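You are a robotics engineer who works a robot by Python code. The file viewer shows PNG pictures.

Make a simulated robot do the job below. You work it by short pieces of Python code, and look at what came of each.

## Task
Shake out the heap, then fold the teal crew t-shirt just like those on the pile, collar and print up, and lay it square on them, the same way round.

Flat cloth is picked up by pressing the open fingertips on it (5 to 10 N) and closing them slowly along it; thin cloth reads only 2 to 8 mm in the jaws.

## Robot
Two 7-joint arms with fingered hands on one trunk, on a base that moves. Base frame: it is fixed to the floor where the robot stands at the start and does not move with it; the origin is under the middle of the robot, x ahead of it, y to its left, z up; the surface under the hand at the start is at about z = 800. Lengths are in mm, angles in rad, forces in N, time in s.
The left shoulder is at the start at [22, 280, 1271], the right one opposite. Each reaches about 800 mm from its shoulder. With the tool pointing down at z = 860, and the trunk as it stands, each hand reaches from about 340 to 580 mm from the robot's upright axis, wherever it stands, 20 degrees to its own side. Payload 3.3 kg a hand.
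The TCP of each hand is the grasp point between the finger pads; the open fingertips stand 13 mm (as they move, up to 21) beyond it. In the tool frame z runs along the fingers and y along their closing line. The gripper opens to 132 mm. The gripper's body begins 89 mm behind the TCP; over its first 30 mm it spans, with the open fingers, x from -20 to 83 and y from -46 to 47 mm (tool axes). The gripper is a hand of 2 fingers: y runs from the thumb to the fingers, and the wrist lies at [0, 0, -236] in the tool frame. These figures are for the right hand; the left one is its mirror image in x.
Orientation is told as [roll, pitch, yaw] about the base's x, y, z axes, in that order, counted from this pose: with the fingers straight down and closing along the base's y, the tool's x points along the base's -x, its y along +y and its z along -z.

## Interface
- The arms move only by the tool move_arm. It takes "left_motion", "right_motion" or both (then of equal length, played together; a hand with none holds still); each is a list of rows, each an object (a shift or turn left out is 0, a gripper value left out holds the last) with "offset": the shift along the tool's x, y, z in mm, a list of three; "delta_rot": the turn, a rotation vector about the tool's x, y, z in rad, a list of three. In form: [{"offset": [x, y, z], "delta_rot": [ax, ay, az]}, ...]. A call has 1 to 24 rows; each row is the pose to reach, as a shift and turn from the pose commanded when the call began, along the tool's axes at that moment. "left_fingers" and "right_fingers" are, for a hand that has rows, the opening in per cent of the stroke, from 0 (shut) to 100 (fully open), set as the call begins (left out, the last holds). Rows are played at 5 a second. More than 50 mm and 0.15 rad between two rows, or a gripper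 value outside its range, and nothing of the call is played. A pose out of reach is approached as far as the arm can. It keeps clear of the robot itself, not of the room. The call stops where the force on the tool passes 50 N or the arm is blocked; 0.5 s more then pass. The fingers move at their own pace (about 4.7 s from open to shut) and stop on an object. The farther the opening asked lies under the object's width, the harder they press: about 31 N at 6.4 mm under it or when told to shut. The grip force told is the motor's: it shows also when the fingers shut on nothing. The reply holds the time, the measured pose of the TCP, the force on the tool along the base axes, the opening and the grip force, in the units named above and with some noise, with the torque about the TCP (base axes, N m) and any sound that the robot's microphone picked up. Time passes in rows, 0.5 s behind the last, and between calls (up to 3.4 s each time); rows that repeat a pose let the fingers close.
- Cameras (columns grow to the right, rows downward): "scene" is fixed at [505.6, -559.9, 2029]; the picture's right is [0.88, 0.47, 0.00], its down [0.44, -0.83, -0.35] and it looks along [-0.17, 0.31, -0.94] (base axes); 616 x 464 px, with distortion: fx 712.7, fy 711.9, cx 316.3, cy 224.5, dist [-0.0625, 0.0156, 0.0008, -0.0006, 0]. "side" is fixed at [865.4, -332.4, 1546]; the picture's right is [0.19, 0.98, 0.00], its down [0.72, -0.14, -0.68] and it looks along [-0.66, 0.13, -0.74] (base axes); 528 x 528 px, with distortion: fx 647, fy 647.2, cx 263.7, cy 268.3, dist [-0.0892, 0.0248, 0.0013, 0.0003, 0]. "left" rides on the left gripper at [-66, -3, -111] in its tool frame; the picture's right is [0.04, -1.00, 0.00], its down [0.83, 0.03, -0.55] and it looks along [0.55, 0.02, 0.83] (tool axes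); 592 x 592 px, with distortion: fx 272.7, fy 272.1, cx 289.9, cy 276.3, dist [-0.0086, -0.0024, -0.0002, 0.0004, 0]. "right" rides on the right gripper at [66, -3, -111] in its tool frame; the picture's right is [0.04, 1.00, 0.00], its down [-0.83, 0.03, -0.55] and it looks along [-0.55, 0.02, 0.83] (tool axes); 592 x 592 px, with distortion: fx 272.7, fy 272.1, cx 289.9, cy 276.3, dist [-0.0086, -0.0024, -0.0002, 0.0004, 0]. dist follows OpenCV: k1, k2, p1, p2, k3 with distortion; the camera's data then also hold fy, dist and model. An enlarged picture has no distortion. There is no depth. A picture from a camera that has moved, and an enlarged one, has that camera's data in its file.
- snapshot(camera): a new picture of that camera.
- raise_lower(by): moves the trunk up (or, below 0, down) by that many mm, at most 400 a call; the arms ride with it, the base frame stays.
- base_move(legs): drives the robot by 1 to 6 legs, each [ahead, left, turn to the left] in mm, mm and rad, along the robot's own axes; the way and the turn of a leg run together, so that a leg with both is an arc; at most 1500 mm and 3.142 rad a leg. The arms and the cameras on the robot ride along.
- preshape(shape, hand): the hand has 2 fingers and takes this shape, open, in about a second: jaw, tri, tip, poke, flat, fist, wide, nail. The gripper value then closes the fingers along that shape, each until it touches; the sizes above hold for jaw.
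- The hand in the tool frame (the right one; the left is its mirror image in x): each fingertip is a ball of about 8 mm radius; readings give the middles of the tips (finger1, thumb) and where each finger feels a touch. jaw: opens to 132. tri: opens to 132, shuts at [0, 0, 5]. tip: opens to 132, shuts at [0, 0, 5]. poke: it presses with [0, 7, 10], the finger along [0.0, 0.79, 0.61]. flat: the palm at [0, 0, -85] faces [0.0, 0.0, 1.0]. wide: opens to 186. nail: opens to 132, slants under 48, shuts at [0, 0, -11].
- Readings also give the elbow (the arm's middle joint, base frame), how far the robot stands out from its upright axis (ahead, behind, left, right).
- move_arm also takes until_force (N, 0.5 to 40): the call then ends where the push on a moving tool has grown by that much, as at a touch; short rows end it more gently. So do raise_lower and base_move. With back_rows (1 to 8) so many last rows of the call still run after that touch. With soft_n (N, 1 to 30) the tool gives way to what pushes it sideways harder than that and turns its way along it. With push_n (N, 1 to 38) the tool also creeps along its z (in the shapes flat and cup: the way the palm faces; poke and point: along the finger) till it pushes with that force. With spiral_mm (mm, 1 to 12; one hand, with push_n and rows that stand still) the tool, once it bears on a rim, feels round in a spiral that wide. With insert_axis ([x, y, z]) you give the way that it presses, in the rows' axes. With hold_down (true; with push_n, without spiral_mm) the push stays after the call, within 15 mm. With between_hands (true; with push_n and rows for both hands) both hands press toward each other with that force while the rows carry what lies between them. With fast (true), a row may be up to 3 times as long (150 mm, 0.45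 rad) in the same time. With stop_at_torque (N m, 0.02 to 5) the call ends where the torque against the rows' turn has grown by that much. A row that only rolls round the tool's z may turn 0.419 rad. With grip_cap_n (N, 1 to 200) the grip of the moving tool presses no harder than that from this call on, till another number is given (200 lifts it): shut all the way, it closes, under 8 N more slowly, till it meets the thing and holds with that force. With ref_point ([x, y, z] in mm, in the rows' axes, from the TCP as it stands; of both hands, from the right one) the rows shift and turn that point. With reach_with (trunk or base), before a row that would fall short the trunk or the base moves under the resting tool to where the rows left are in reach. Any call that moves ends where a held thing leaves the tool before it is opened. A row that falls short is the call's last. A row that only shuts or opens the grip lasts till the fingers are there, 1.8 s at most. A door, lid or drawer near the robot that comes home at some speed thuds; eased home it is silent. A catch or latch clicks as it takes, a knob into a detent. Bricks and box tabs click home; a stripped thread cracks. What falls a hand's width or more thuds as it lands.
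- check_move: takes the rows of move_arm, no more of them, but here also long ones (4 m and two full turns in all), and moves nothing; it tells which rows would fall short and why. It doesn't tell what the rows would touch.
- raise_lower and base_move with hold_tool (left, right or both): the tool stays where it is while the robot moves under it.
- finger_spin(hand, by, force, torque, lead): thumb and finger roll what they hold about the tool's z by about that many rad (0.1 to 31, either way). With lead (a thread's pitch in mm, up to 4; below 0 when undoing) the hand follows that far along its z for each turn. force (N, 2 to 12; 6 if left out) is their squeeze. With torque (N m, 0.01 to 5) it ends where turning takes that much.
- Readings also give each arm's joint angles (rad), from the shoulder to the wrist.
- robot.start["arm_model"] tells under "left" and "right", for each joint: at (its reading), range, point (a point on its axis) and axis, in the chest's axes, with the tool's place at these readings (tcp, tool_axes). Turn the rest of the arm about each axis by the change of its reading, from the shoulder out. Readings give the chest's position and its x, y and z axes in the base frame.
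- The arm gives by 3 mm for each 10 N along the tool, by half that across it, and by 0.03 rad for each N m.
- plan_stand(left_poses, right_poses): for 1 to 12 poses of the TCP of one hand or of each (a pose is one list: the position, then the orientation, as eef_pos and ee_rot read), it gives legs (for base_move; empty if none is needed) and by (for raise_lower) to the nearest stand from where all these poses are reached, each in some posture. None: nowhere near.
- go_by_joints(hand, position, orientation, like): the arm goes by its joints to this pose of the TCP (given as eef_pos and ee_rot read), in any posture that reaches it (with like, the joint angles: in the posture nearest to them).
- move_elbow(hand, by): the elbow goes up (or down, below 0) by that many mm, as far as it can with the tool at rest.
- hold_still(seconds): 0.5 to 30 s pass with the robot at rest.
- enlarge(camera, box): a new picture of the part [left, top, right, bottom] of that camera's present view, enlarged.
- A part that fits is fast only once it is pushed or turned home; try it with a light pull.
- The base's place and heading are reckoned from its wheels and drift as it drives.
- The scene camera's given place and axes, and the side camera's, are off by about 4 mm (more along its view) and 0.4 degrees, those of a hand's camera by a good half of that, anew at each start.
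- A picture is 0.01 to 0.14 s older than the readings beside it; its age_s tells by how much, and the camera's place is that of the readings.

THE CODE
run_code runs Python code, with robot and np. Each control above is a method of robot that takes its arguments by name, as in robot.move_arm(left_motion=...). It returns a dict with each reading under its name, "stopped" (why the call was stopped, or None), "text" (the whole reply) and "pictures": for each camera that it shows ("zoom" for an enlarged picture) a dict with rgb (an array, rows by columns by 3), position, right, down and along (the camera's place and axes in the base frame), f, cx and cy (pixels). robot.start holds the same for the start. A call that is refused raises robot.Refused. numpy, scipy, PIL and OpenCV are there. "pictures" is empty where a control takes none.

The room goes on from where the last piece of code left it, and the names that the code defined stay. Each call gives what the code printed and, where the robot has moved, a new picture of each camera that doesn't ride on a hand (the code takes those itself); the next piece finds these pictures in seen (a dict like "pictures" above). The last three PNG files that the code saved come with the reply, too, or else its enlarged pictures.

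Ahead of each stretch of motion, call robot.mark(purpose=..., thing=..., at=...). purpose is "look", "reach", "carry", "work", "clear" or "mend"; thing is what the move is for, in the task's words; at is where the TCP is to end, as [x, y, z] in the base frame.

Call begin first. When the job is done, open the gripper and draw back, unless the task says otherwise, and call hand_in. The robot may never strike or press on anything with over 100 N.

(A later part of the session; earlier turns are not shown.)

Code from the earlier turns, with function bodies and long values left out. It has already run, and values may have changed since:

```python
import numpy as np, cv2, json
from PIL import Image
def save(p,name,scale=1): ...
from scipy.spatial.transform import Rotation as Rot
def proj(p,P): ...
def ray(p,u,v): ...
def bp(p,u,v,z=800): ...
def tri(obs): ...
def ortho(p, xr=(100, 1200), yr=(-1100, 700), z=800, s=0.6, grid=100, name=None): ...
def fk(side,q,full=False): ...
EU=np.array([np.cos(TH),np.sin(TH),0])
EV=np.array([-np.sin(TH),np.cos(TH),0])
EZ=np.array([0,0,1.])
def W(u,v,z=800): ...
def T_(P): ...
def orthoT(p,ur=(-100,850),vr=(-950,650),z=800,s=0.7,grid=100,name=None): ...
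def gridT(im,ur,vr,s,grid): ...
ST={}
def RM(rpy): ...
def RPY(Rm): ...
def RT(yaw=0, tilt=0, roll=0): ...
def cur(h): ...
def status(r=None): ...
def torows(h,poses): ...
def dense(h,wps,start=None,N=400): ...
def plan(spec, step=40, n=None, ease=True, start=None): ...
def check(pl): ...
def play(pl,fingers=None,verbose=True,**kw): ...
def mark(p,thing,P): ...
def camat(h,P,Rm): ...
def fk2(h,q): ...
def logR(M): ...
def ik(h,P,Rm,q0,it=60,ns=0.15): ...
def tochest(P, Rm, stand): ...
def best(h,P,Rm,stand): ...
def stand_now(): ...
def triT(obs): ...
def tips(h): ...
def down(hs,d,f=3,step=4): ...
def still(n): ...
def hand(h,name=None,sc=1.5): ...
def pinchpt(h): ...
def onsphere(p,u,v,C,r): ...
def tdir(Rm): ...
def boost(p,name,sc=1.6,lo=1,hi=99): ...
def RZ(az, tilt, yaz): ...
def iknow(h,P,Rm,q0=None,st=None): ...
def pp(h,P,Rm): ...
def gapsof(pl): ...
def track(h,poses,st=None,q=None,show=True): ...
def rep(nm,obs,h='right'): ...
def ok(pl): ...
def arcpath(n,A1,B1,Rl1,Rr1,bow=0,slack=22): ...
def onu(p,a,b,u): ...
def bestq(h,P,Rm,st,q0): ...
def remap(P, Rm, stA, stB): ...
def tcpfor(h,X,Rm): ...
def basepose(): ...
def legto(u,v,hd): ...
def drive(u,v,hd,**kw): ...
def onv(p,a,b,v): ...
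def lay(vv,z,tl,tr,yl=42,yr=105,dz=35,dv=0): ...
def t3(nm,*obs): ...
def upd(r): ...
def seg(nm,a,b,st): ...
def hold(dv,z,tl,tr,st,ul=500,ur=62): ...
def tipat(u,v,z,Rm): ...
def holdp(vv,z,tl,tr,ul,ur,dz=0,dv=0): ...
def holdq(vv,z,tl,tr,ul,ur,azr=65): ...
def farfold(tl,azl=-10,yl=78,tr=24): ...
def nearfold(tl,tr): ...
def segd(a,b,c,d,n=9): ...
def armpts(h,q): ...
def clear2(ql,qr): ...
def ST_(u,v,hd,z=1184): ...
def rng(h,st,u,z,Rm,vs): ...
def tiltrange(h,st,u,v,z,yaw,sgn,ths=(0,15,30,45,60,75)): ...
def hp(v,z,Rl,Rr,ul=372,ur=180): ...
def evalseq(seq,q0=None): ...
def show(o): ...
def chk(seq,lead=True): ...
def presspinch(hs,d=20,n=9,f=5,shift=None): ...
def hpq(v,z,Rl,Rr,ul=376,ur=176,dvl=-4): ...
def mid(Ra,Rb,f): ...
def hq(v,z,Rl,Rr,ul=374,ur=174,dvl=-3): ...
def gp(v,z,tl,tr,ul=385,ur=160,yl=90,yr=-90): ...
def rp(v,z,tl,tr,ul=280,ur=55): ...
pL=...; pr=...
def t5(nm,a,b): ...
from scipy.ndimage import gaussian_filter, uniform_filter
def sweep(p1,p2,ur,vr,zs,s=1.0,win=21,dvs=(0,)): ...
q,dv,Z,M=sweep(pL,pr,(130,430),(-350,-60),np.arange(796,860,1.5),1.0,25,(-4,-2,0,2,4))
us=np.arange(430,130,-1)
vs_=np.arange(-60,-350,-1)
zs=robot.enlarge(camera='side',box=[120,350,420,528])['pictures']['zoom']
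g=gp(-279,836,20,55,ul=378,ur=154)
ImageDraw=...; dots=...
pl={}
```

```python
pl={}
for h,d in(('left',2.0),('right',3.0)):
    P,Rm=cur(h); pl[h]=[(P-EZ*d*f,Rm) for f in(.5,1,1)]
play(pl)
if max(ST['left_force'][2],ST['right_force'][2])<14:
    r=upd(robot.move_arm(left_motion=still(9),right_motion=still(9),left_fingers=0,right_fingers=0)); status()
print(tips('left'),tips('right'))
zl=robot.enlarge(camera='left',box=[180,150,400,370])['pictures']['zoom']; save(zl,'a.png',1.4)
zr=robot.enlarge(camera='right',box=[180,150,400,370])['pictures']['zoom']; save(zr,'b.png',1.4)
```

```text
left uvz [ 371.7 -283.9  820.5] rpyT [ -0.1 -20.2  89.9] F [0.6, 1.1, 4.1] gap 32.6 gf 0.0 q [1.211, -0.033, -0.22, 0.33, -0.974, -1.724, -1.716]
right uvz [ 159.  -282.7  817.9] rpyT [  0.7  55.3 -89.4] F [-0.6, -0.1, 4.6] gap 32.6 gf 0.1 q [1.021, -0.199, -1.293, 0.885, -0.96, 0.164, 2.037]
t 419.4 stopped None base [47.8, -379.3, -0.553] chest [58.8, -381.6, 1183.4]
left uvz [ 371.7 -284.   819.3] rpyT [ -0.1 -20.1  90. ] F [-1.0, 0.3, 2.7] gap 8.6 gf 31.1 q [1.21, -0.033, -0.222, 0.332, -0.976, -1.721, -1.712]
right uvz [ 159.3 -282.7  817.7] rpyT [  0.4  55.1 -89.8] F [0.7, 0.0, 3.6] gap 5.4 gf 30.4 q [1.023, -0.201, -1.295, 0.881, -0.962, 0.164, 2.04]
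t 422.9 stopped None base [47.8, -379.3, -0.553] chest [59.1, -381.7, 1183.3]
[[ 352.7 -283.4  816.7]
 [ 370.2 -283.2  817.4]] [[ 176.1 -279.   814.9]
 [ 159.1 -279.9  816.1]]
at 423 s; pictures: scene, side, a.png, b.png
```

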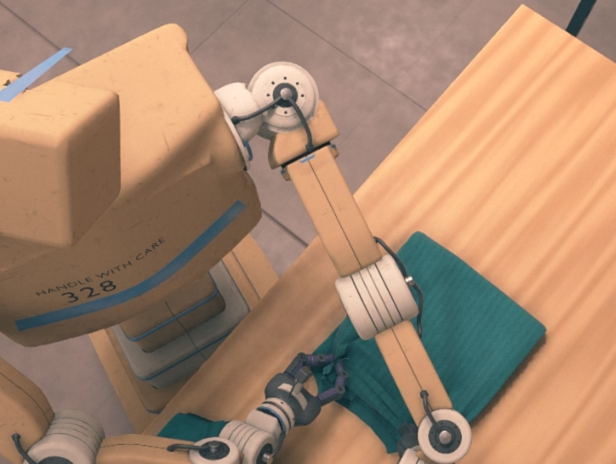

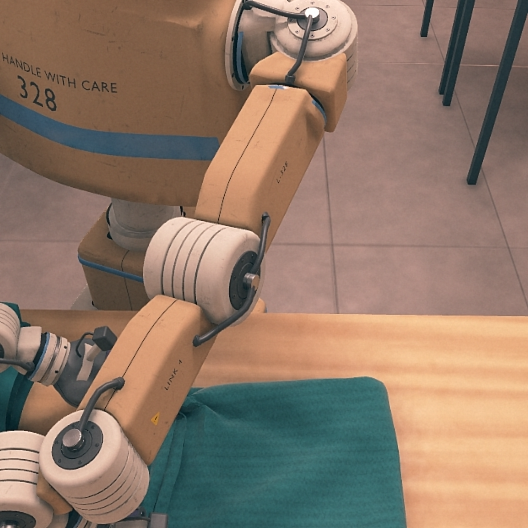

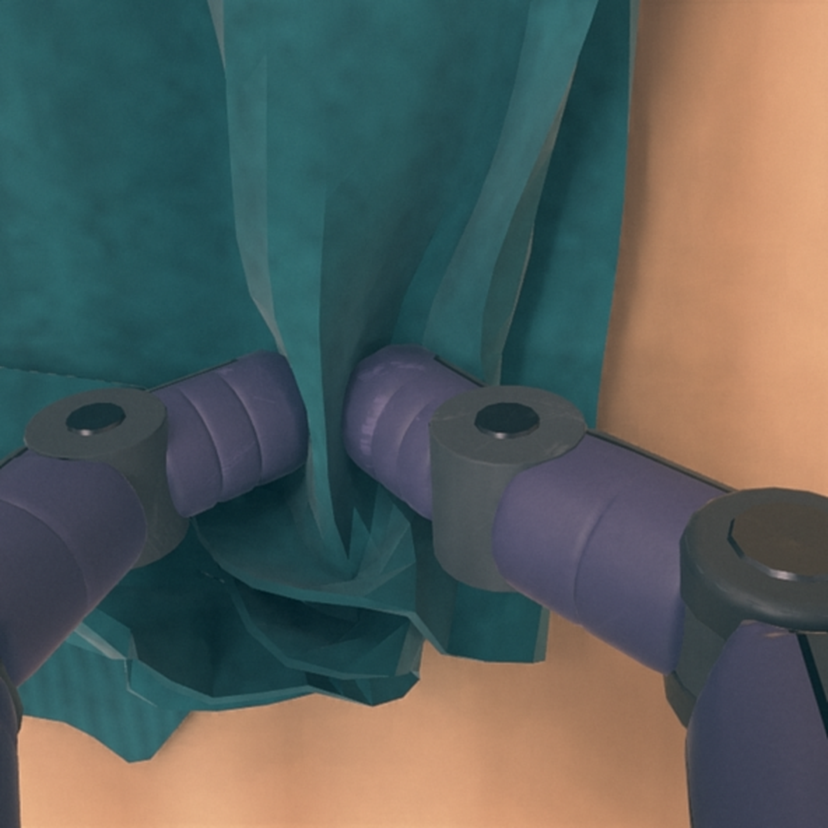

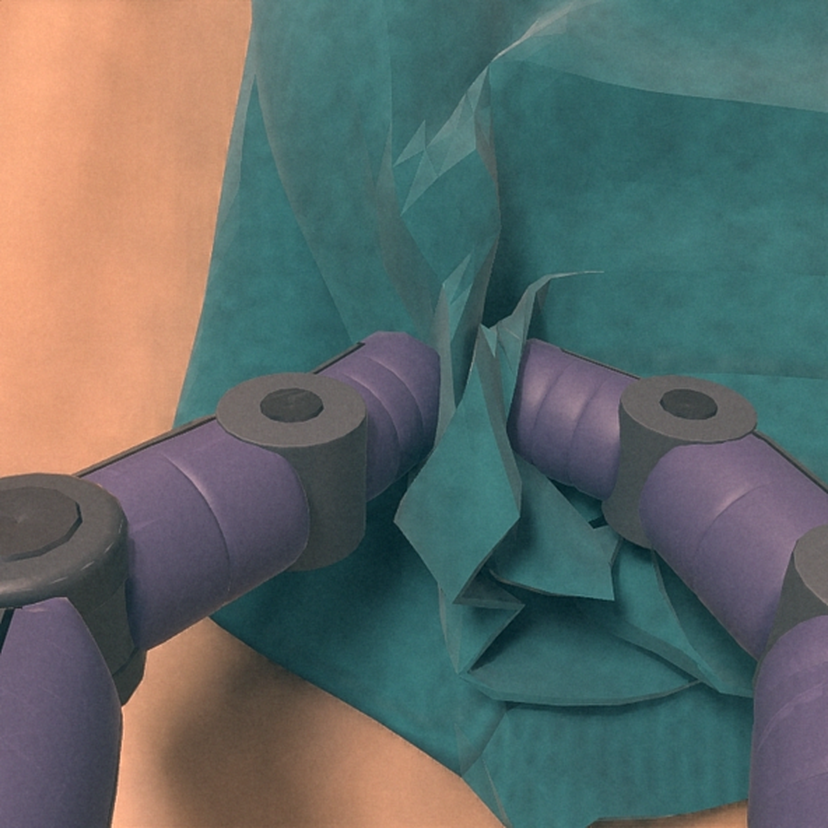

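```python
Pl,Rl=cur('left'); Pr,Rr=cur('right')
mark('mend','hem of the folded t-shirt',Pr+EV*11)
spec={'left':[(Pl+EZ*22+EV*14+EU*4,Rl),(Pl+EZ*4+EV*26+EU*6,Rl)],'right':[(Pr+EZ*22+EV*6-EU*3,Rr),(Pr+EZ*4+EV*11-EU*5,Rr)]}
pl=plan(spec,step=9)
if ok(pl):
    play(pl)
    zl=robot.enlarge(camera='left',box=[150,120,430,400])['pictures']['zoom']; save(zl,'c.png',1.2)
    Pl,Rl=cur('left'); Pr,Rr=cur('right')
    pl={'left':[(Pl,Rl)]*6+[(Pl+EZ*z,Rl) for z in(5,12,16)],'right':[(Pr,Rr)]*6+[(Pr+EZ*z,Rr) for z in(5,12,16)]}
    play(pl,fingers={'left':32,'right':32})
    print(tips('left'),tips('right'))
    zl=robot.enlarge(camera='left',box=[150,120,430,400])['pictures']['zoom']
    zr=robot.enlarge(camera='right',box=[150,120,430,400])['pictures']['zoom']
    dots(zl,'left',812,'a.png',1.5); dots(zr,'right',812,'b.png',1.5)
```

```text
7 rows; every row is in reach
left fingertips at the last pose, as now bent (base frame): [[618.0, -389.0, 819.0], [634.0, -393.0, 820.0]]
right fingertips at the last pose, as now bent (base frame): [[430.0, -363.0, 818.0], [412.0, -359.0, 818.0]]
left uvz [ 377.7 -258.4  823.1] rpyT [ -0.1 -20.1  90. ] F [-1.6, -0.3, 0.3] gap 8.6 gf 30.8 q [1.21, 0.021, -0.175, 0.344, -1.121, -1.745, -1.63]
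right uvz [ 154.2 -272.7  821. ] rpyT [  0.2  55.  -89.8] F [0.3, -0.7, 1.6] gap 5.1 gf 31.2 q [1.011, -0.213, -1.281, 0.909, -0.963, 0.126, 2.058]
t 424.7 stopped None base [47.8, -379.4, -0.553] chest [59.5, -381.7, 1183.3]
left uvz [ 378.2 -257.6  837.8] rpyT [ -0.1 -20.1  90. ] F [-0.7, 0.0, -0.9] gap 13.8 gf 1.1 q [1.244, 0.019, -0.129, 0.316, -1.192, -1.789, -1.576]
right uvz [ 153.6 -271.4  835.7] rpyT [ -0.1  54.9 -90. ] F [-0.2, 0.0, -0.2] gap 43.5 gf 0.1 q [1.023, -0.201, -1.251, 0.967, -0.991, 0.093, 2.098]
t 427.7 stopped None base [47.8, -379.3, -0.553] chest [59.9, -381.5, 1183.2]
[[ 364.5 -256.   833.3]
 [ 394.2 -255.4  833.4]] [[ 183.  -267.1  832.3]
 [ 123.4 -268.1  833.2]]
at 428 s; pictures: scene, side, c.png, a.png, b.png
```

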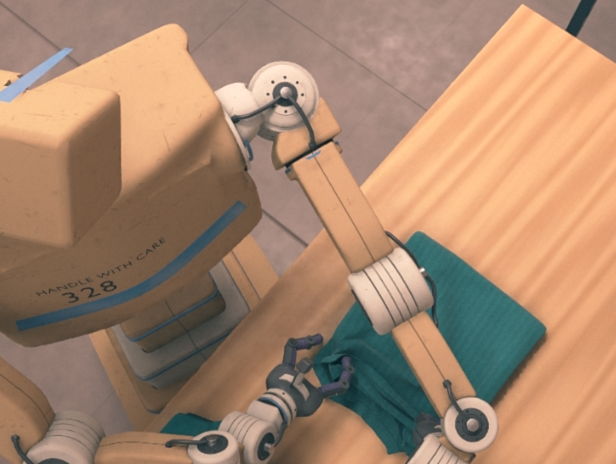

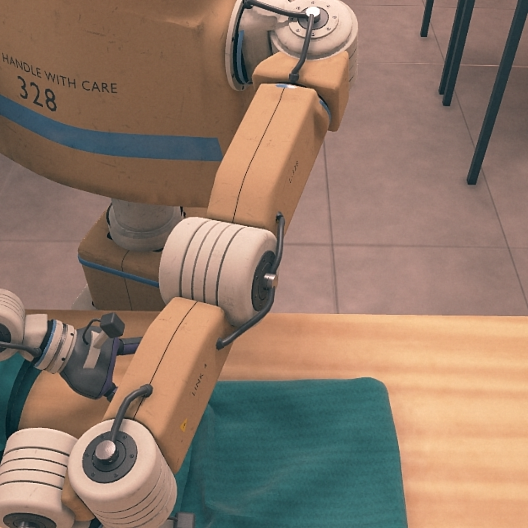

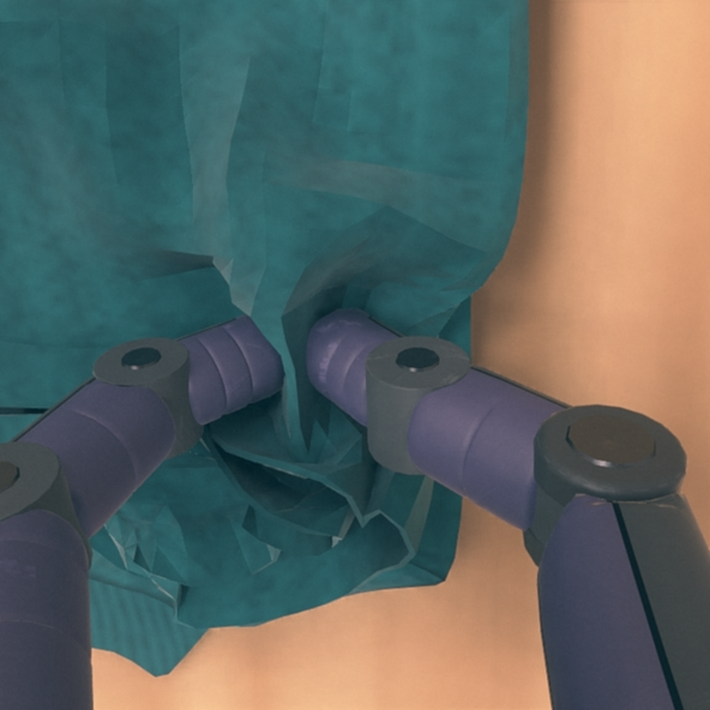

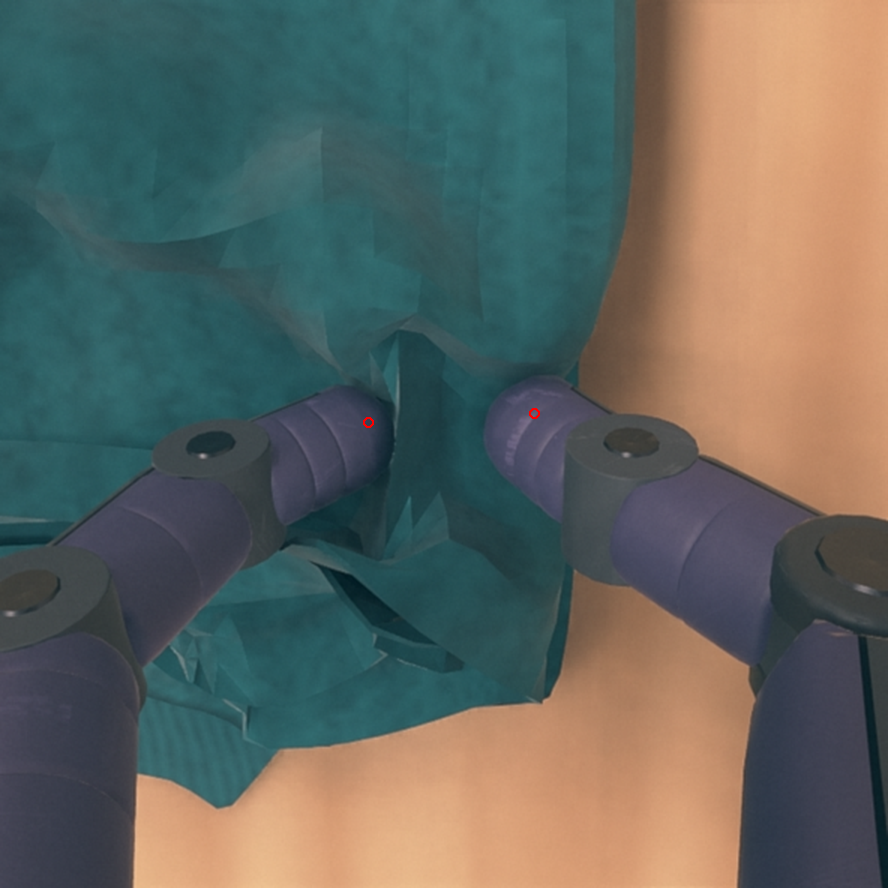

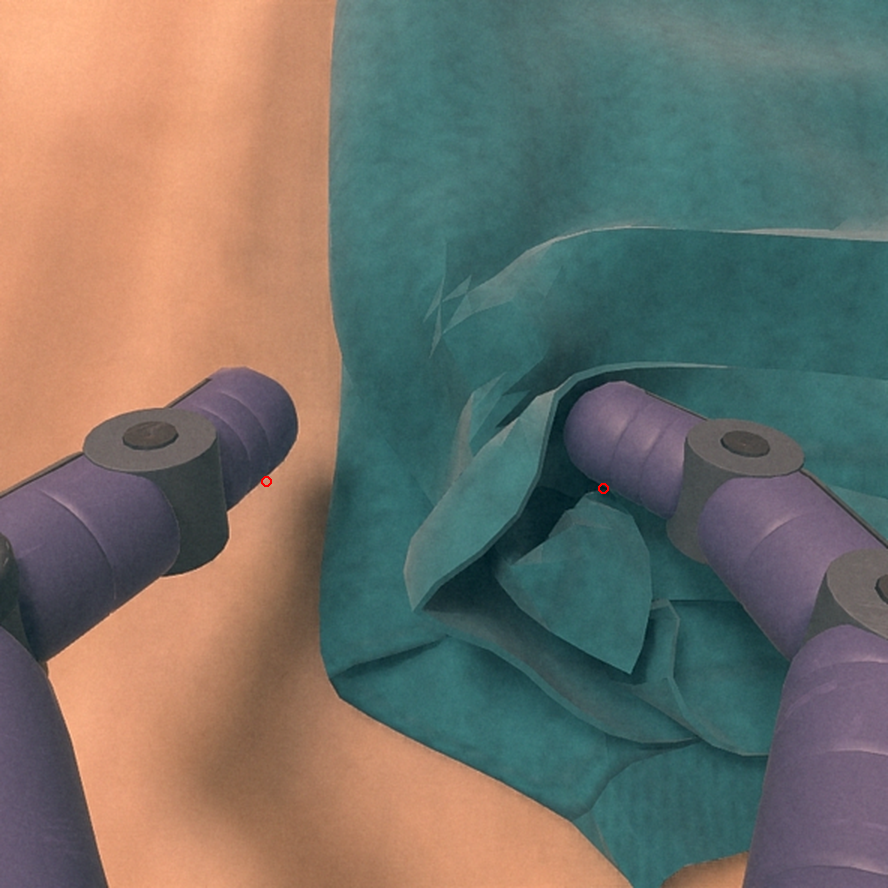

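```python
def rollv(Rm,deg): return Rot.from_rotvec(EV*np.radians(deg)).as_matrix()@Rm
RlG=rollv(RT(90,20),3); RrG=rollv(RT(-90,-54),-3)
for Rm,h in((RlG,'left'),(RrG,'right')): print(h,'thumb lower by',(Rm@np.array([0,58,0]))[2].round(1))
g={'left':tipat(362,-266,834,RlG),'right':tipat(173,-266,834,RrG)}
pl=plan({h:[p] for h,p in g.items()},n=7)
mark('reach','shoulder corners of the folded t-shirt',g['right'][0])
if ok(pl):
    play(pl,fingers={'left':33,'right':32})
    print(tips('left'),tips('right'))
    zl=robot.enlarge(camera='left',box=[150,120,430,400])['pictures']['zoom']
    zr=robot.enlarge(camera='right',box=[150,120,430,400])['pictures']['zoom']
    dots(zl,'left',812,'a.png',1.5); dots(zr,'right',812,'b.png',1.5)
```

```text
left thumb lower by 3.0
right thumb lower by 3.0
7 rows; every row is in reach
left fingertips at the last pose, as now bent (base frame): [[604.0, -396.0, 835.0], [632.0, -402.0, 835.0]]
right fingertips at the last pose, as now bent (base frame): [[461.0, -367.0, 836.0], [403.0, -356.0, 833.0]]
left uvz [ 362.6 -267.7  838.9] rpyT [  3.4 -20.   88.8] F [-0.4, 0.0, -0.7] gap 43.5 gf 0.1 q [1.271, -0.01, -0.089, 0.248, -1.171, -1.813, -1.59]
right uvz [ 173.3 -270.4  837.3] rpyT [  4.8  54.1 -86. ] F [-0.1, 0.2, -0.4] gap 43.5 gf 0.1 q [1.066, -0.246, -1.274, 0.862, -0.967, 0.131, 2.042]
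t 429.8 stopped None base [47.8, -379.3, -0.553] chest [59.9, -381.6, 1183.3]
[[ 332.5 -266.   834.9]
 [ 392.7 -265.5  833. ]] [[ 202.8 -266.1  835.3]
 [ 143.2 -267.2  833.3]]
at 430 s; pictures: scene, side, a.png, b.png
```

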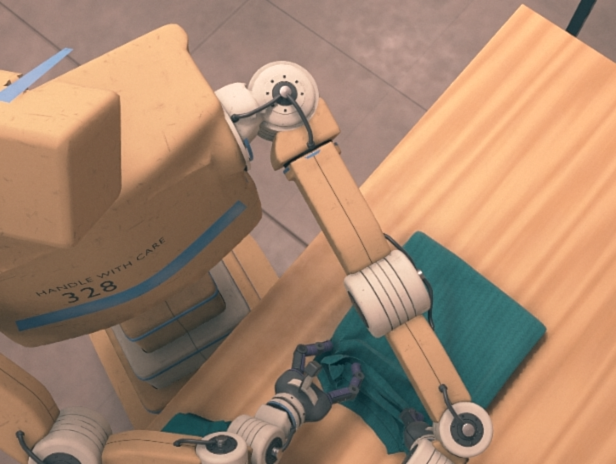

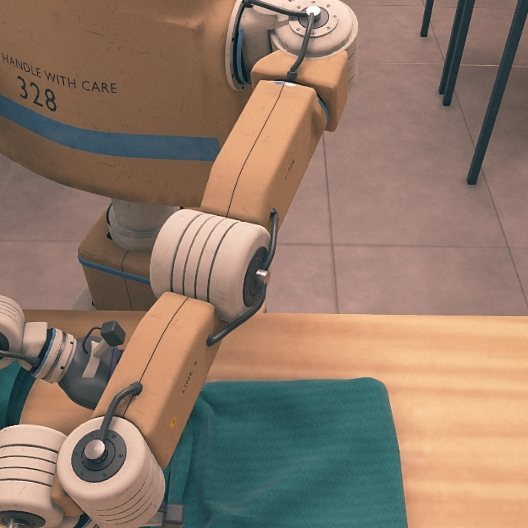

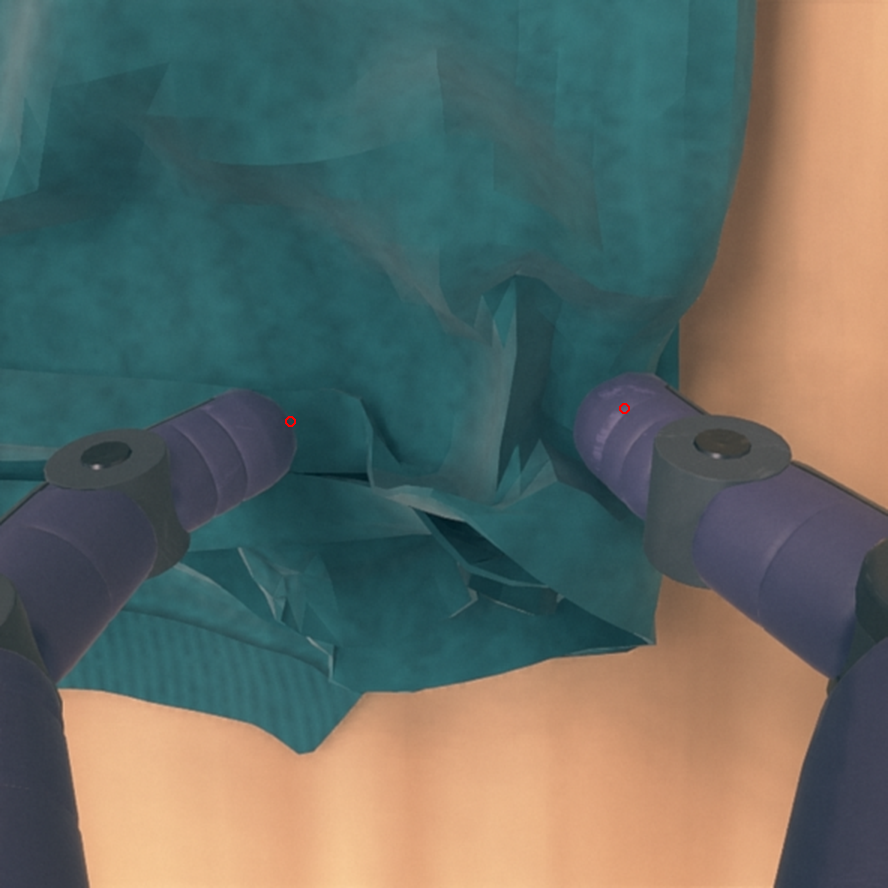

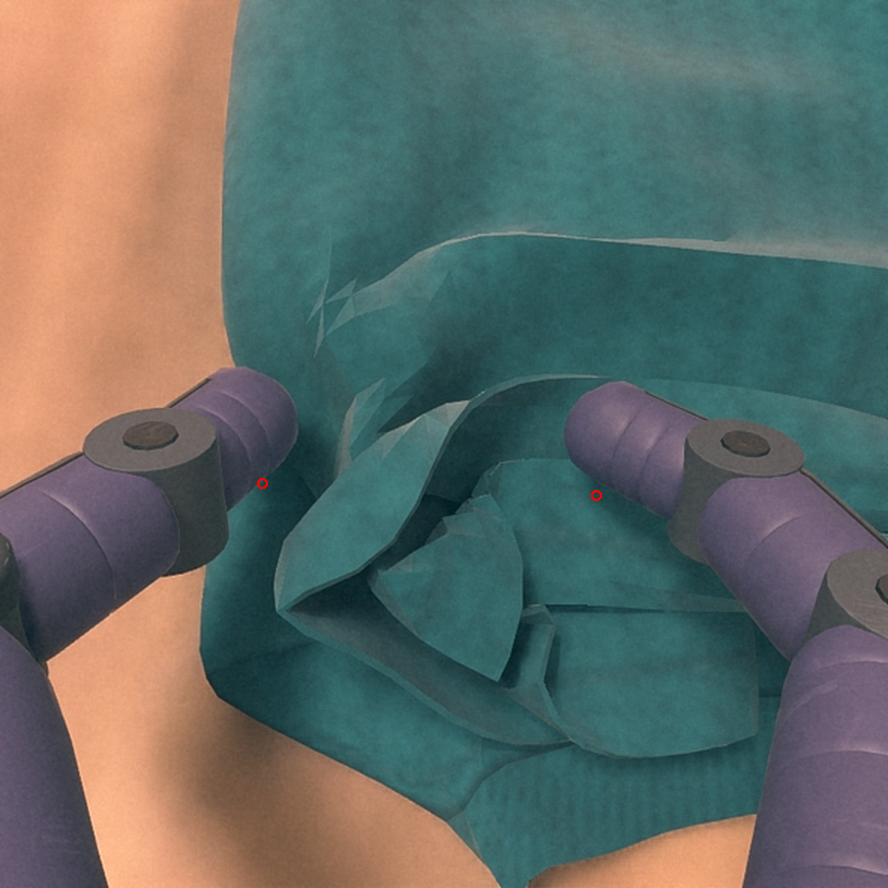

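```python
pl={}
for h,s in(('left',-EU*2),('right',EU*1)):
    P,Rm=cur(h); pl[h]=[(P+s*min(1,(i+1)/2)-EZ*d,Rm) for i,d in enumerate((4,9,13,16,18,20,22,23.5,25))]
play(pl,until_force=6)
print(tips('left'),tips('right'))
for it in range(2):
    d={h:float(np.clip((9-ST[h+'_force'][2])*0.55,0,3)) for h in('left','right')}
    if max(d.values())<0.7: break
    r=upd(robot.move_arm(**{h+'_motion':[{'offset':list(map(float,cur(h)[1].T@(-EZ*d[h]))),'delta_rot':[0,0,0]}]*2 for h in d})); status()
print(tips('left'),tips('right'))
if max(ST['left_force'][2],ST['right_force'][2])<16:
    r=upd(robot.move_arm(left_motion=still(10),right_motion=still(10),left_fingers=0,right_fingers=0)); status()
print(tips('left'),tips('right'))
zl=robot.enlarge(camera='left',box=[150,120,430,400])['pictures']['zoom']; save(zl,'a.png',1.5)
zr=robot.enlarge(camera='right',box=[150,120,430,400])['pictures']['zoom']; save(zr,'b.png',1.5)
```

```text
STOP stopped in row 8 (left hand): the force on the tool changed by as much as was asked; the commanded pose now lies on the row's line, as far along as the tool got
left uvz [ 360.2 -268.3  821.5] rpyT [  3.3 -20.   89. ] F [-0.4, 0.5, 3.7] gap 41.6 gf 0.1 q [1.227, -0.009, -0.131, 0.283, -1.115, -1.773, -1.63]
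right uvz [ 173.8 -271.   818.2] rpyT [  5.   54.2 -85.9] F [-0.8, -0.1, 1.8] gap 39.7 gf 0.1 q [1.084, -0.258, -1.403, 0.81, -0.871, 0.234, 2.072]
t 432.0 stopped stopped in row 8 (left hand): the force on the tool changed by as much as was asked; the commanded pose now lies on the row's line, as far along as the tool got base [47.8, -379.3, -0.553] chest [59.0, -381.6, 1182.6]
[[ 330.6 -265.8  817.5]
 [ 390.4 -266.   815.7]] [[ 203.  -266.4  816.4]
 [ 145.1 -267.1  813.4]]
left uvz [ 359.7 -268.   820.3] rpyT [  3.3 -20.   89. ] F [-0.3, 0.3, 6.9] gap 44.2 gf 0.1 q [1.223, -0.009, -0.136, 0.286, -1.114, -1.772, -1.63]
right uvz [ 173.6 -270.5  816.4] rpyT [  5.3  54.3 -85.5] F [-0.3, 0.3, 5.2] gap 42.9 gf 0.0 q [1.079, -0.26, -1.407, 0.801, -0.864, 0.239, 2.063]
t 432.9 stopped None base [47.8, -379.3, -0.553] chest [58.6, -381.4, 1182.7]
left uvz [ 359.8 -268.3  818.4] rpyT [  3.3 -20.   88.8] F [-0.3, -0.4, 5.3] gap 25.9 gf 3.0 q [1.218, -0.009, -0.143, 0.29, -1.101, -1.765, -1.644]
right uvz [ 174.5 -270.8  816. ] rpyT [  5.5  54.4 -85.5] F [-0.6, 1.4, 8.4] gap 42.9 gf 0.1 q [1.1, -0.255, -1.466, 0.815, -0.817, 0.276, 2.112]
t 433.9 stopped None base [47.8, -379.3, -0.553] chest [58.4, -381.5, 1182.5]
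[[ 345.7 -268.5  817.2]
 [ 377.  -267.7  815.5]] [[ 203.6 -266.6  814.3]
 [ 144.8 -268.4  811.9]]
left uvz [ 359.4 -268.1  818.1] rpyT [  3.5 -20.1  88.8] F [-3.2, 0.8, 5.9] gap 17.9 gf 30.8 q [1.22, -0.009, -0.14, 0.286, -1.103, -1.766, -1.642]
right uvz [ 176.6 -271.3  815.7] rpyT [  5.9  54.2 -85.3] F [3.3, -0.1, 6.6] gap 14.1 gf 31.0 q [1.1, -0.253, -1.464, 0.817, -0.813, 0.269, 2.112]
t 438.3 stopped None base [47.8, -379.3, -0.553] chest [58.8, -381.5, 1182.5]
[[ 349.5 -267.5  818.3]
 [ 369.4 -267.6  817.4]] [[ 200.3 -268.   814.8]
 [ 178.3 -269.   814.1]]
at 439 s; pictures: scene, side, a.png, b.png
```

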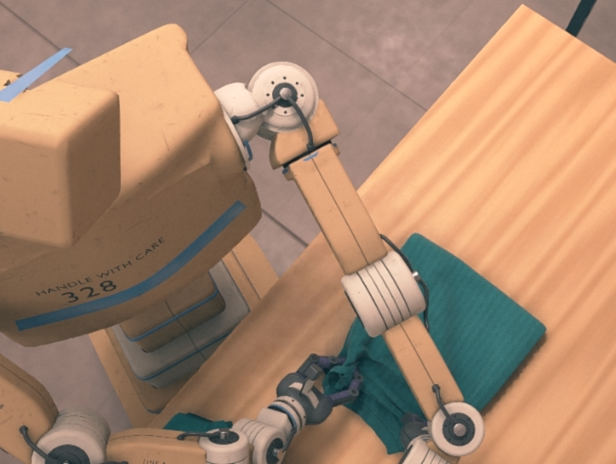

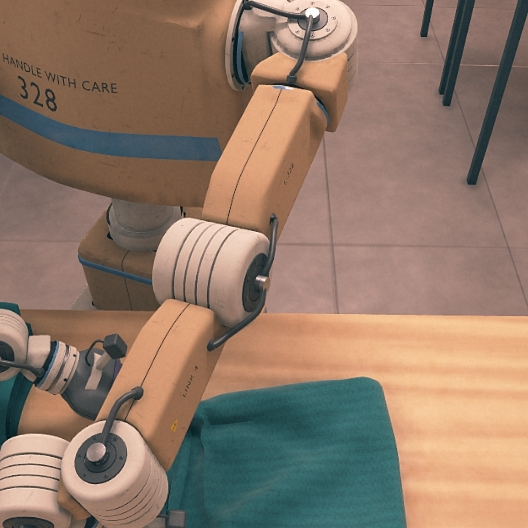

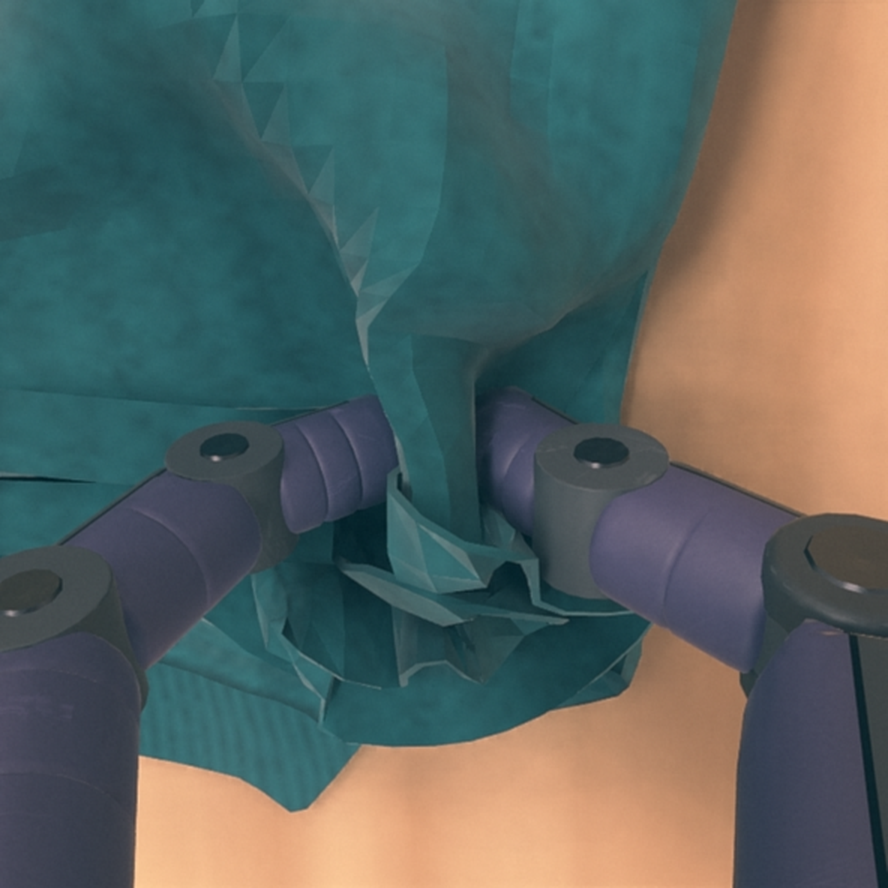

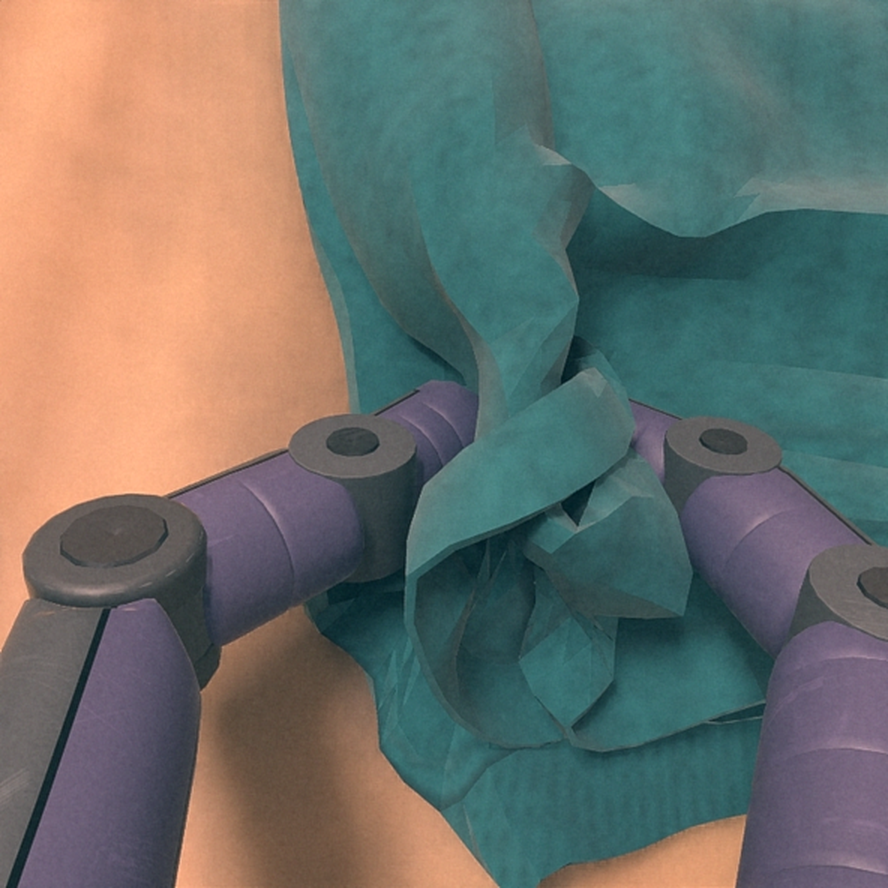

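```python
Pl,Rl=cur('left'); Pr,Rr=cur('right')
mark('carry','folded t-shirt',W(60,-520,870))
pl={'left':[(Pl+EZ*z+EV*z*0.2,Rl) for z in(6,15,28,42,52)],'right':[(Pr+EZ*z+EV*z*0.2,Rr) for z in(6,15,28,42,52)]}
if ok(pl):
    play(pl); print(tips('left'),tips('right'))
    pL=hand('left','a.png'); pr=hand('right','b.png')
    zs=robot.enlarge(camera='scene',box=[260,290,480,464])['pictures']['zoom']; save(zs,'c.png',1.5)
```

```text
5 rows; every row is in reach
left fingertips at the last pose, as now bent (base frame): [[608.0, -387.0, 868.0], [627.0, -391.0, 867.0]]
right fingertips at the last pose, as now bent (base frame): [[459.0, -357.0, 863.0], [437.0, -354.0, 863.0]]
left uvz [ 359.6 -257.2  868.9] rpyT [  3.4 -19.9  88.8] F [-1.7, 0.6, -1.4] gap 16.3 gf 30.9 q [1.377, 0.007, -0.009, 0.115, -1.379, -1.876, -1.412]
right uvz [ 174.6 -259.8  864.4] rpyT [  5.   54.  -85.9] F [1.0, -0.3, -0.9] gap 13.8 gf 30.9 q [1.155, -0.234, -1.37, 0.972, -0.899, 0.169, 2.222]
t 440.8 stopped None base [47.8, -379.3, -0.553] chest [60.0, -381.5, 1182.4]
[[ 350.5 -256.6  866.6]
 [ 369.1 -256.6  866.2]] [[ 197.8 -256.3  863.6]
 [ 176.3 -257.4  862.8]]
at 441 s; pictures: scene, side, a.png, b.png, c.png
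```

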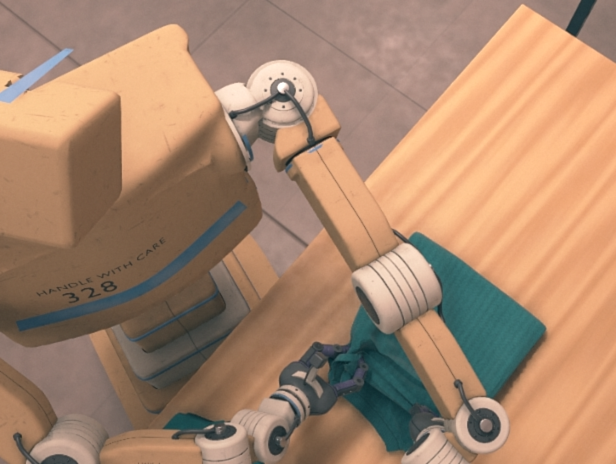

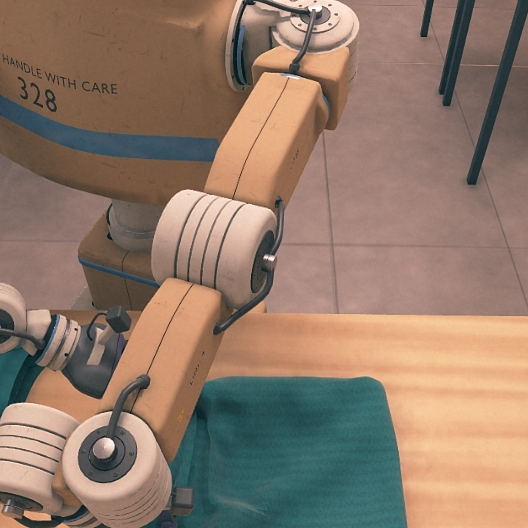

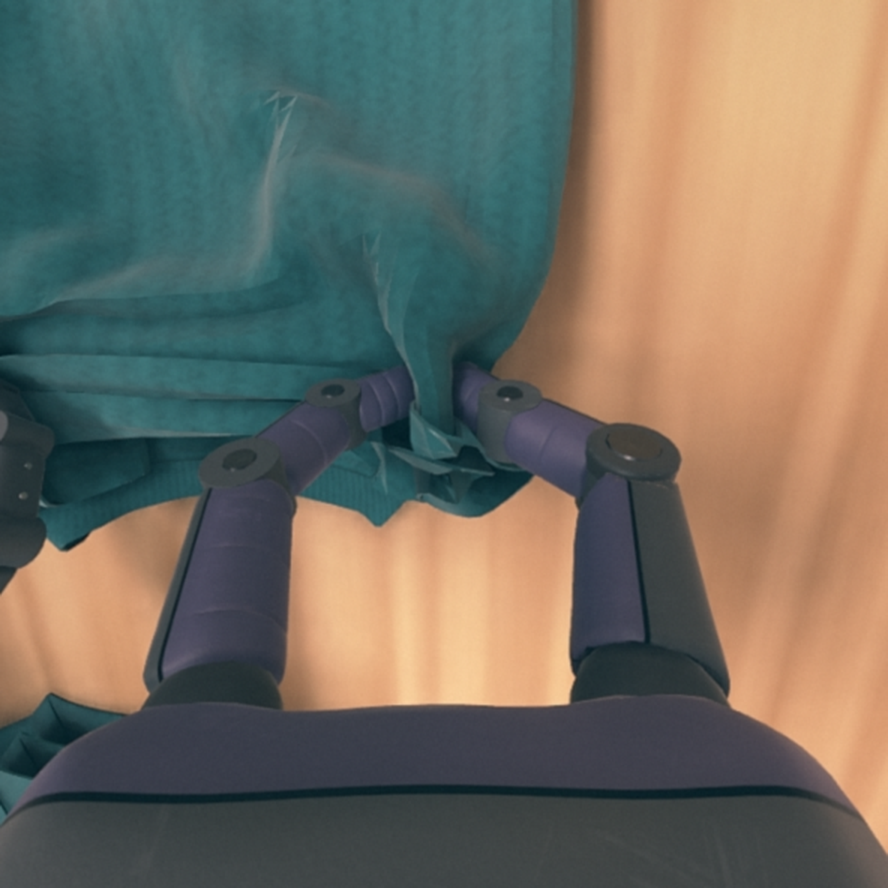

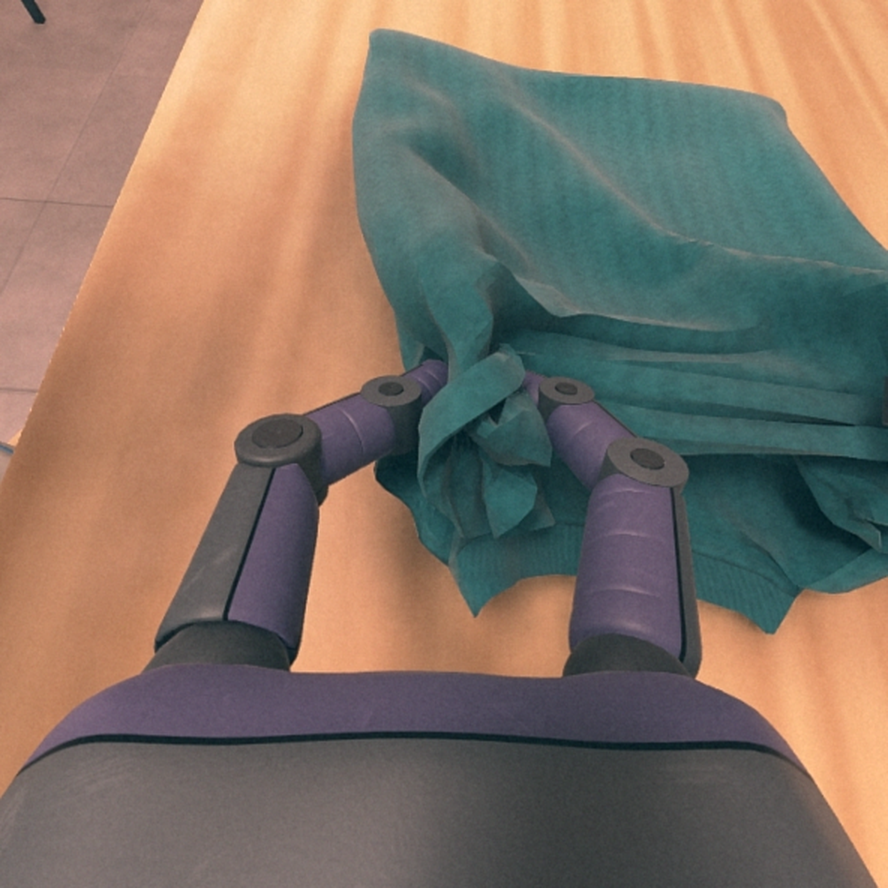

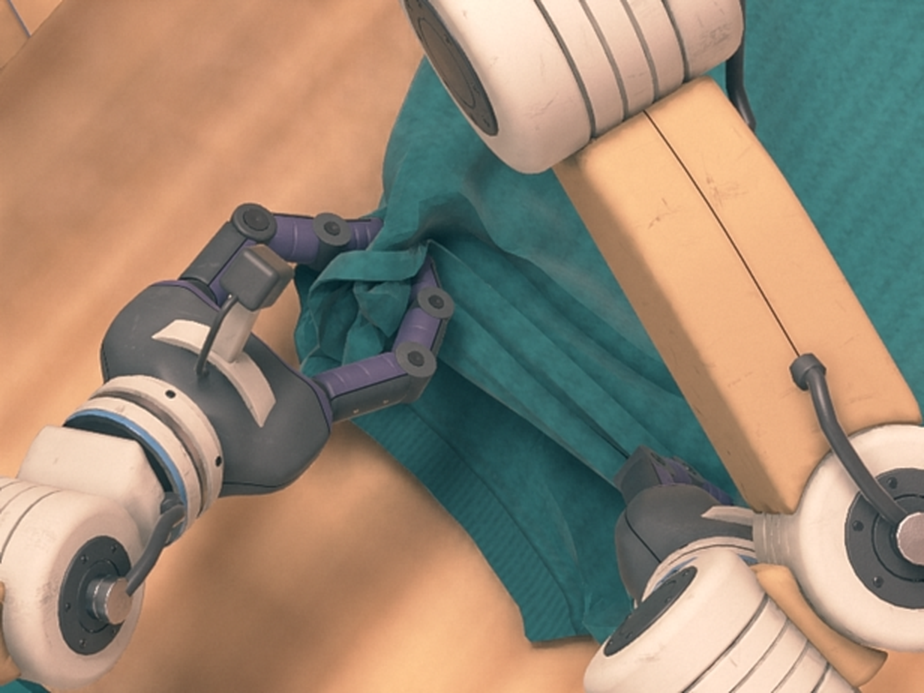

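```python
t5('near neck',(66,549),(476,615)); t5('far neck',(380,524),(773,633))
zl=robot.enlarge(camera='left',box=[180,200,400,400])['pictures']['zoom']; save(zl,'a.png',1.5)
zr=robot.enlarge(camera='right',box=[220,220,420,430])['pictures']['zoom']; save(zr,'b.png',1.5)
zr2=robot.enlarge(camera='right',box=[420,220,592,440])['pictures']['zoom']; save(zr2,'c.png',1.5)
```

```text
near neck [ 191. -326.  846.] [1.5 1.5]
far neck [ 323. -335.  805.] [1.8 1.8]
at 441 s; pictures: a.png, b.png, c.png
```

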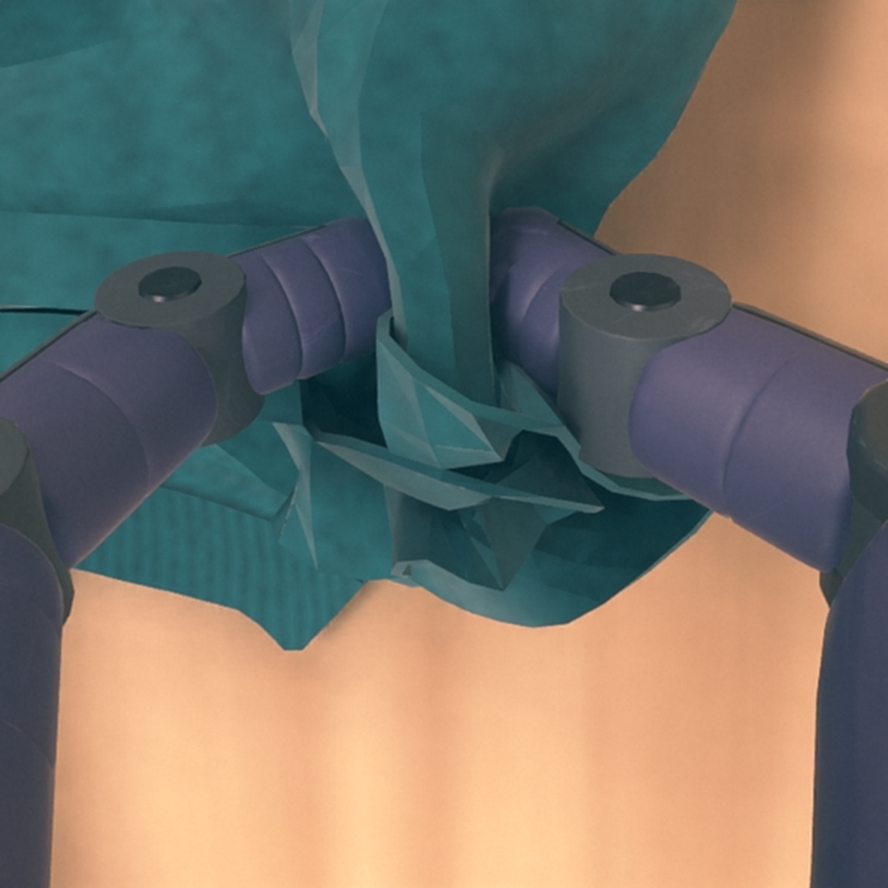

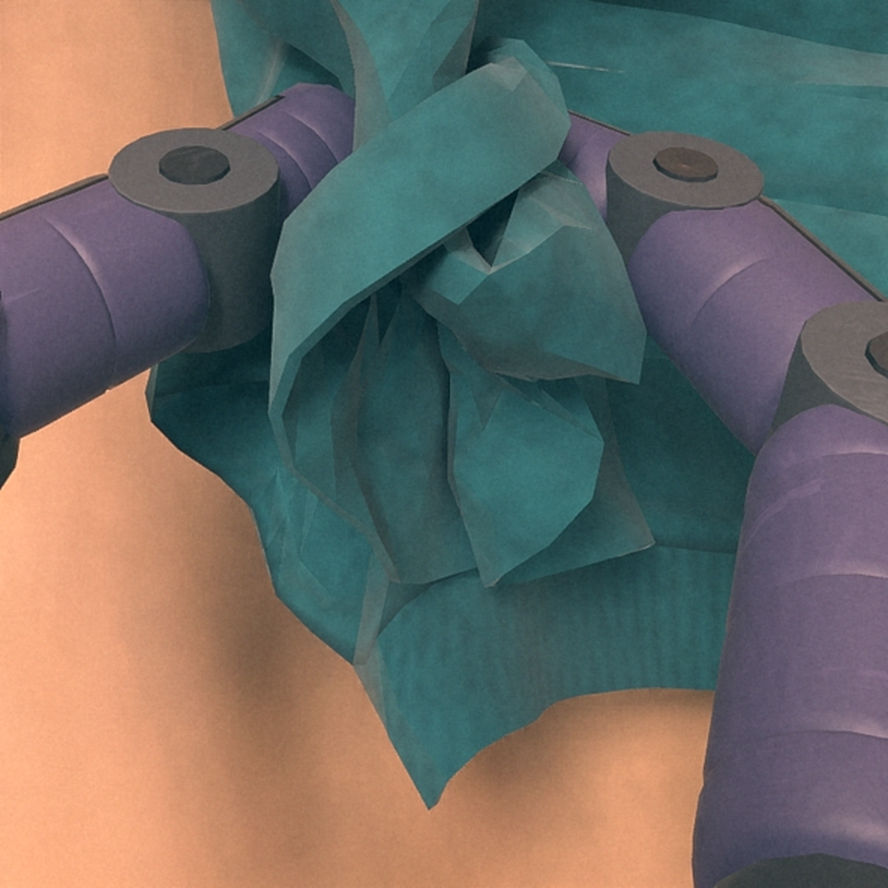

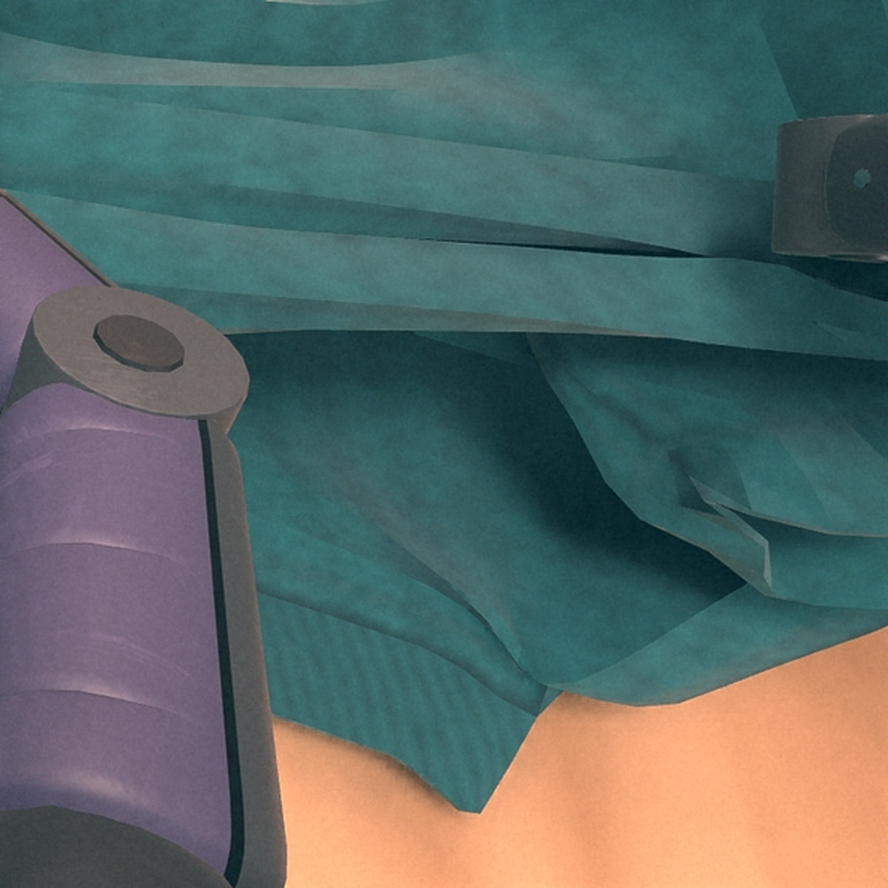

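```python
Pl,Rl=cur('left'); Pr,Rr=cur('right')
RlG2=rollv(RT(90,20),6)
spec={'left':[tcpfor('left',W(346,-268,826),RlG2)],'right':[tcpfor('right',W(184,-268,828),Rr)]}
pl=plan(spec,step=14)
mark('mend','far shoulder of the folded t-shirt',spec['left'][0][0])
if ok(pl):
    play(pl)
    Pl,Rl=cur('left')
    play({'left':[(Pl+EU*a+EZ*z,Rl) for a,z in((1,0),(3,1),(5,3),(7,6),(9,9),(11,11),(12,12),(12,12),(12,12))]},fingers={'left':42})
    print(tips('left'),tips('right'))
    zl=robot.enlarge(camera='left',box=[150,120,430,400])['pictures']['zoom']; dots(zl,'left',808,'a.png',1.5)
    pr=hand('right','b.png')
```

```text
5 rows; every row is in reach
left fingertips at the last pose, as now bent (base frame): [[593.0, -396.0, 827.0], [611.0, -400.0, 825.0]]
right fingertips at the last pose, as now bent (base frame): [[453.0, -367.0, 828.0], [432.0, -365.0, 828.0]]
left uvz [ 346.1 -268.6  828.5] rpyT [  6.2 -19.7  87.9] F [-0.2, 0.3, 0.0] gap 15.7 gf 31.1 q [1.265, -0.016, -0.063, 0.202, -1.213, -1.817, -1.552]
right uvz [ 171.7 -271.7  829. ] rpyT [  4.9  54.1 -86. ] F [0.1, 0.1, -0.8] gap 13.8 gf 30.7 q [1.1, -0.222, -1.41, 0.908, -0.862, 0.206, 2.136]
t 442.9 stopped None base [47.8, -379.3, -0.553] chest [59.9, -381.6, 1182.4]
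left uvz [ 358.2 -268.9  840.3] rpyT [  6.2 -19.7  87.9] F [-0.5, 0.5, -0.8] gap 55.0 gf 0.0 q [1.29, -0.014, -0.072, 0.209, -1.089, -1.819, -1.681]
right uvz [ 171.5 -271.4  829.3] rpyT [  4.9  54.  -85.9] F [0.0, 0.3, -0.3] gap 13.8 gf 31.1 q [1.1, -0.222, -1.408, 0.909, -0.862, 0.204, 2.138]
t 444.9 stopped None base [47.8, -379.3, -0.553] chest [60.0, -381.6, 1182.4]
[[ 321.9 -267.6  839.7]
 [ 393.6 -266.9  832.4]] [[ 194.6 -267.9  828.4]
 [ 173.2 -269.1  827.7]]
at 445 s; pictures: scene, side, a.png, b.png
```

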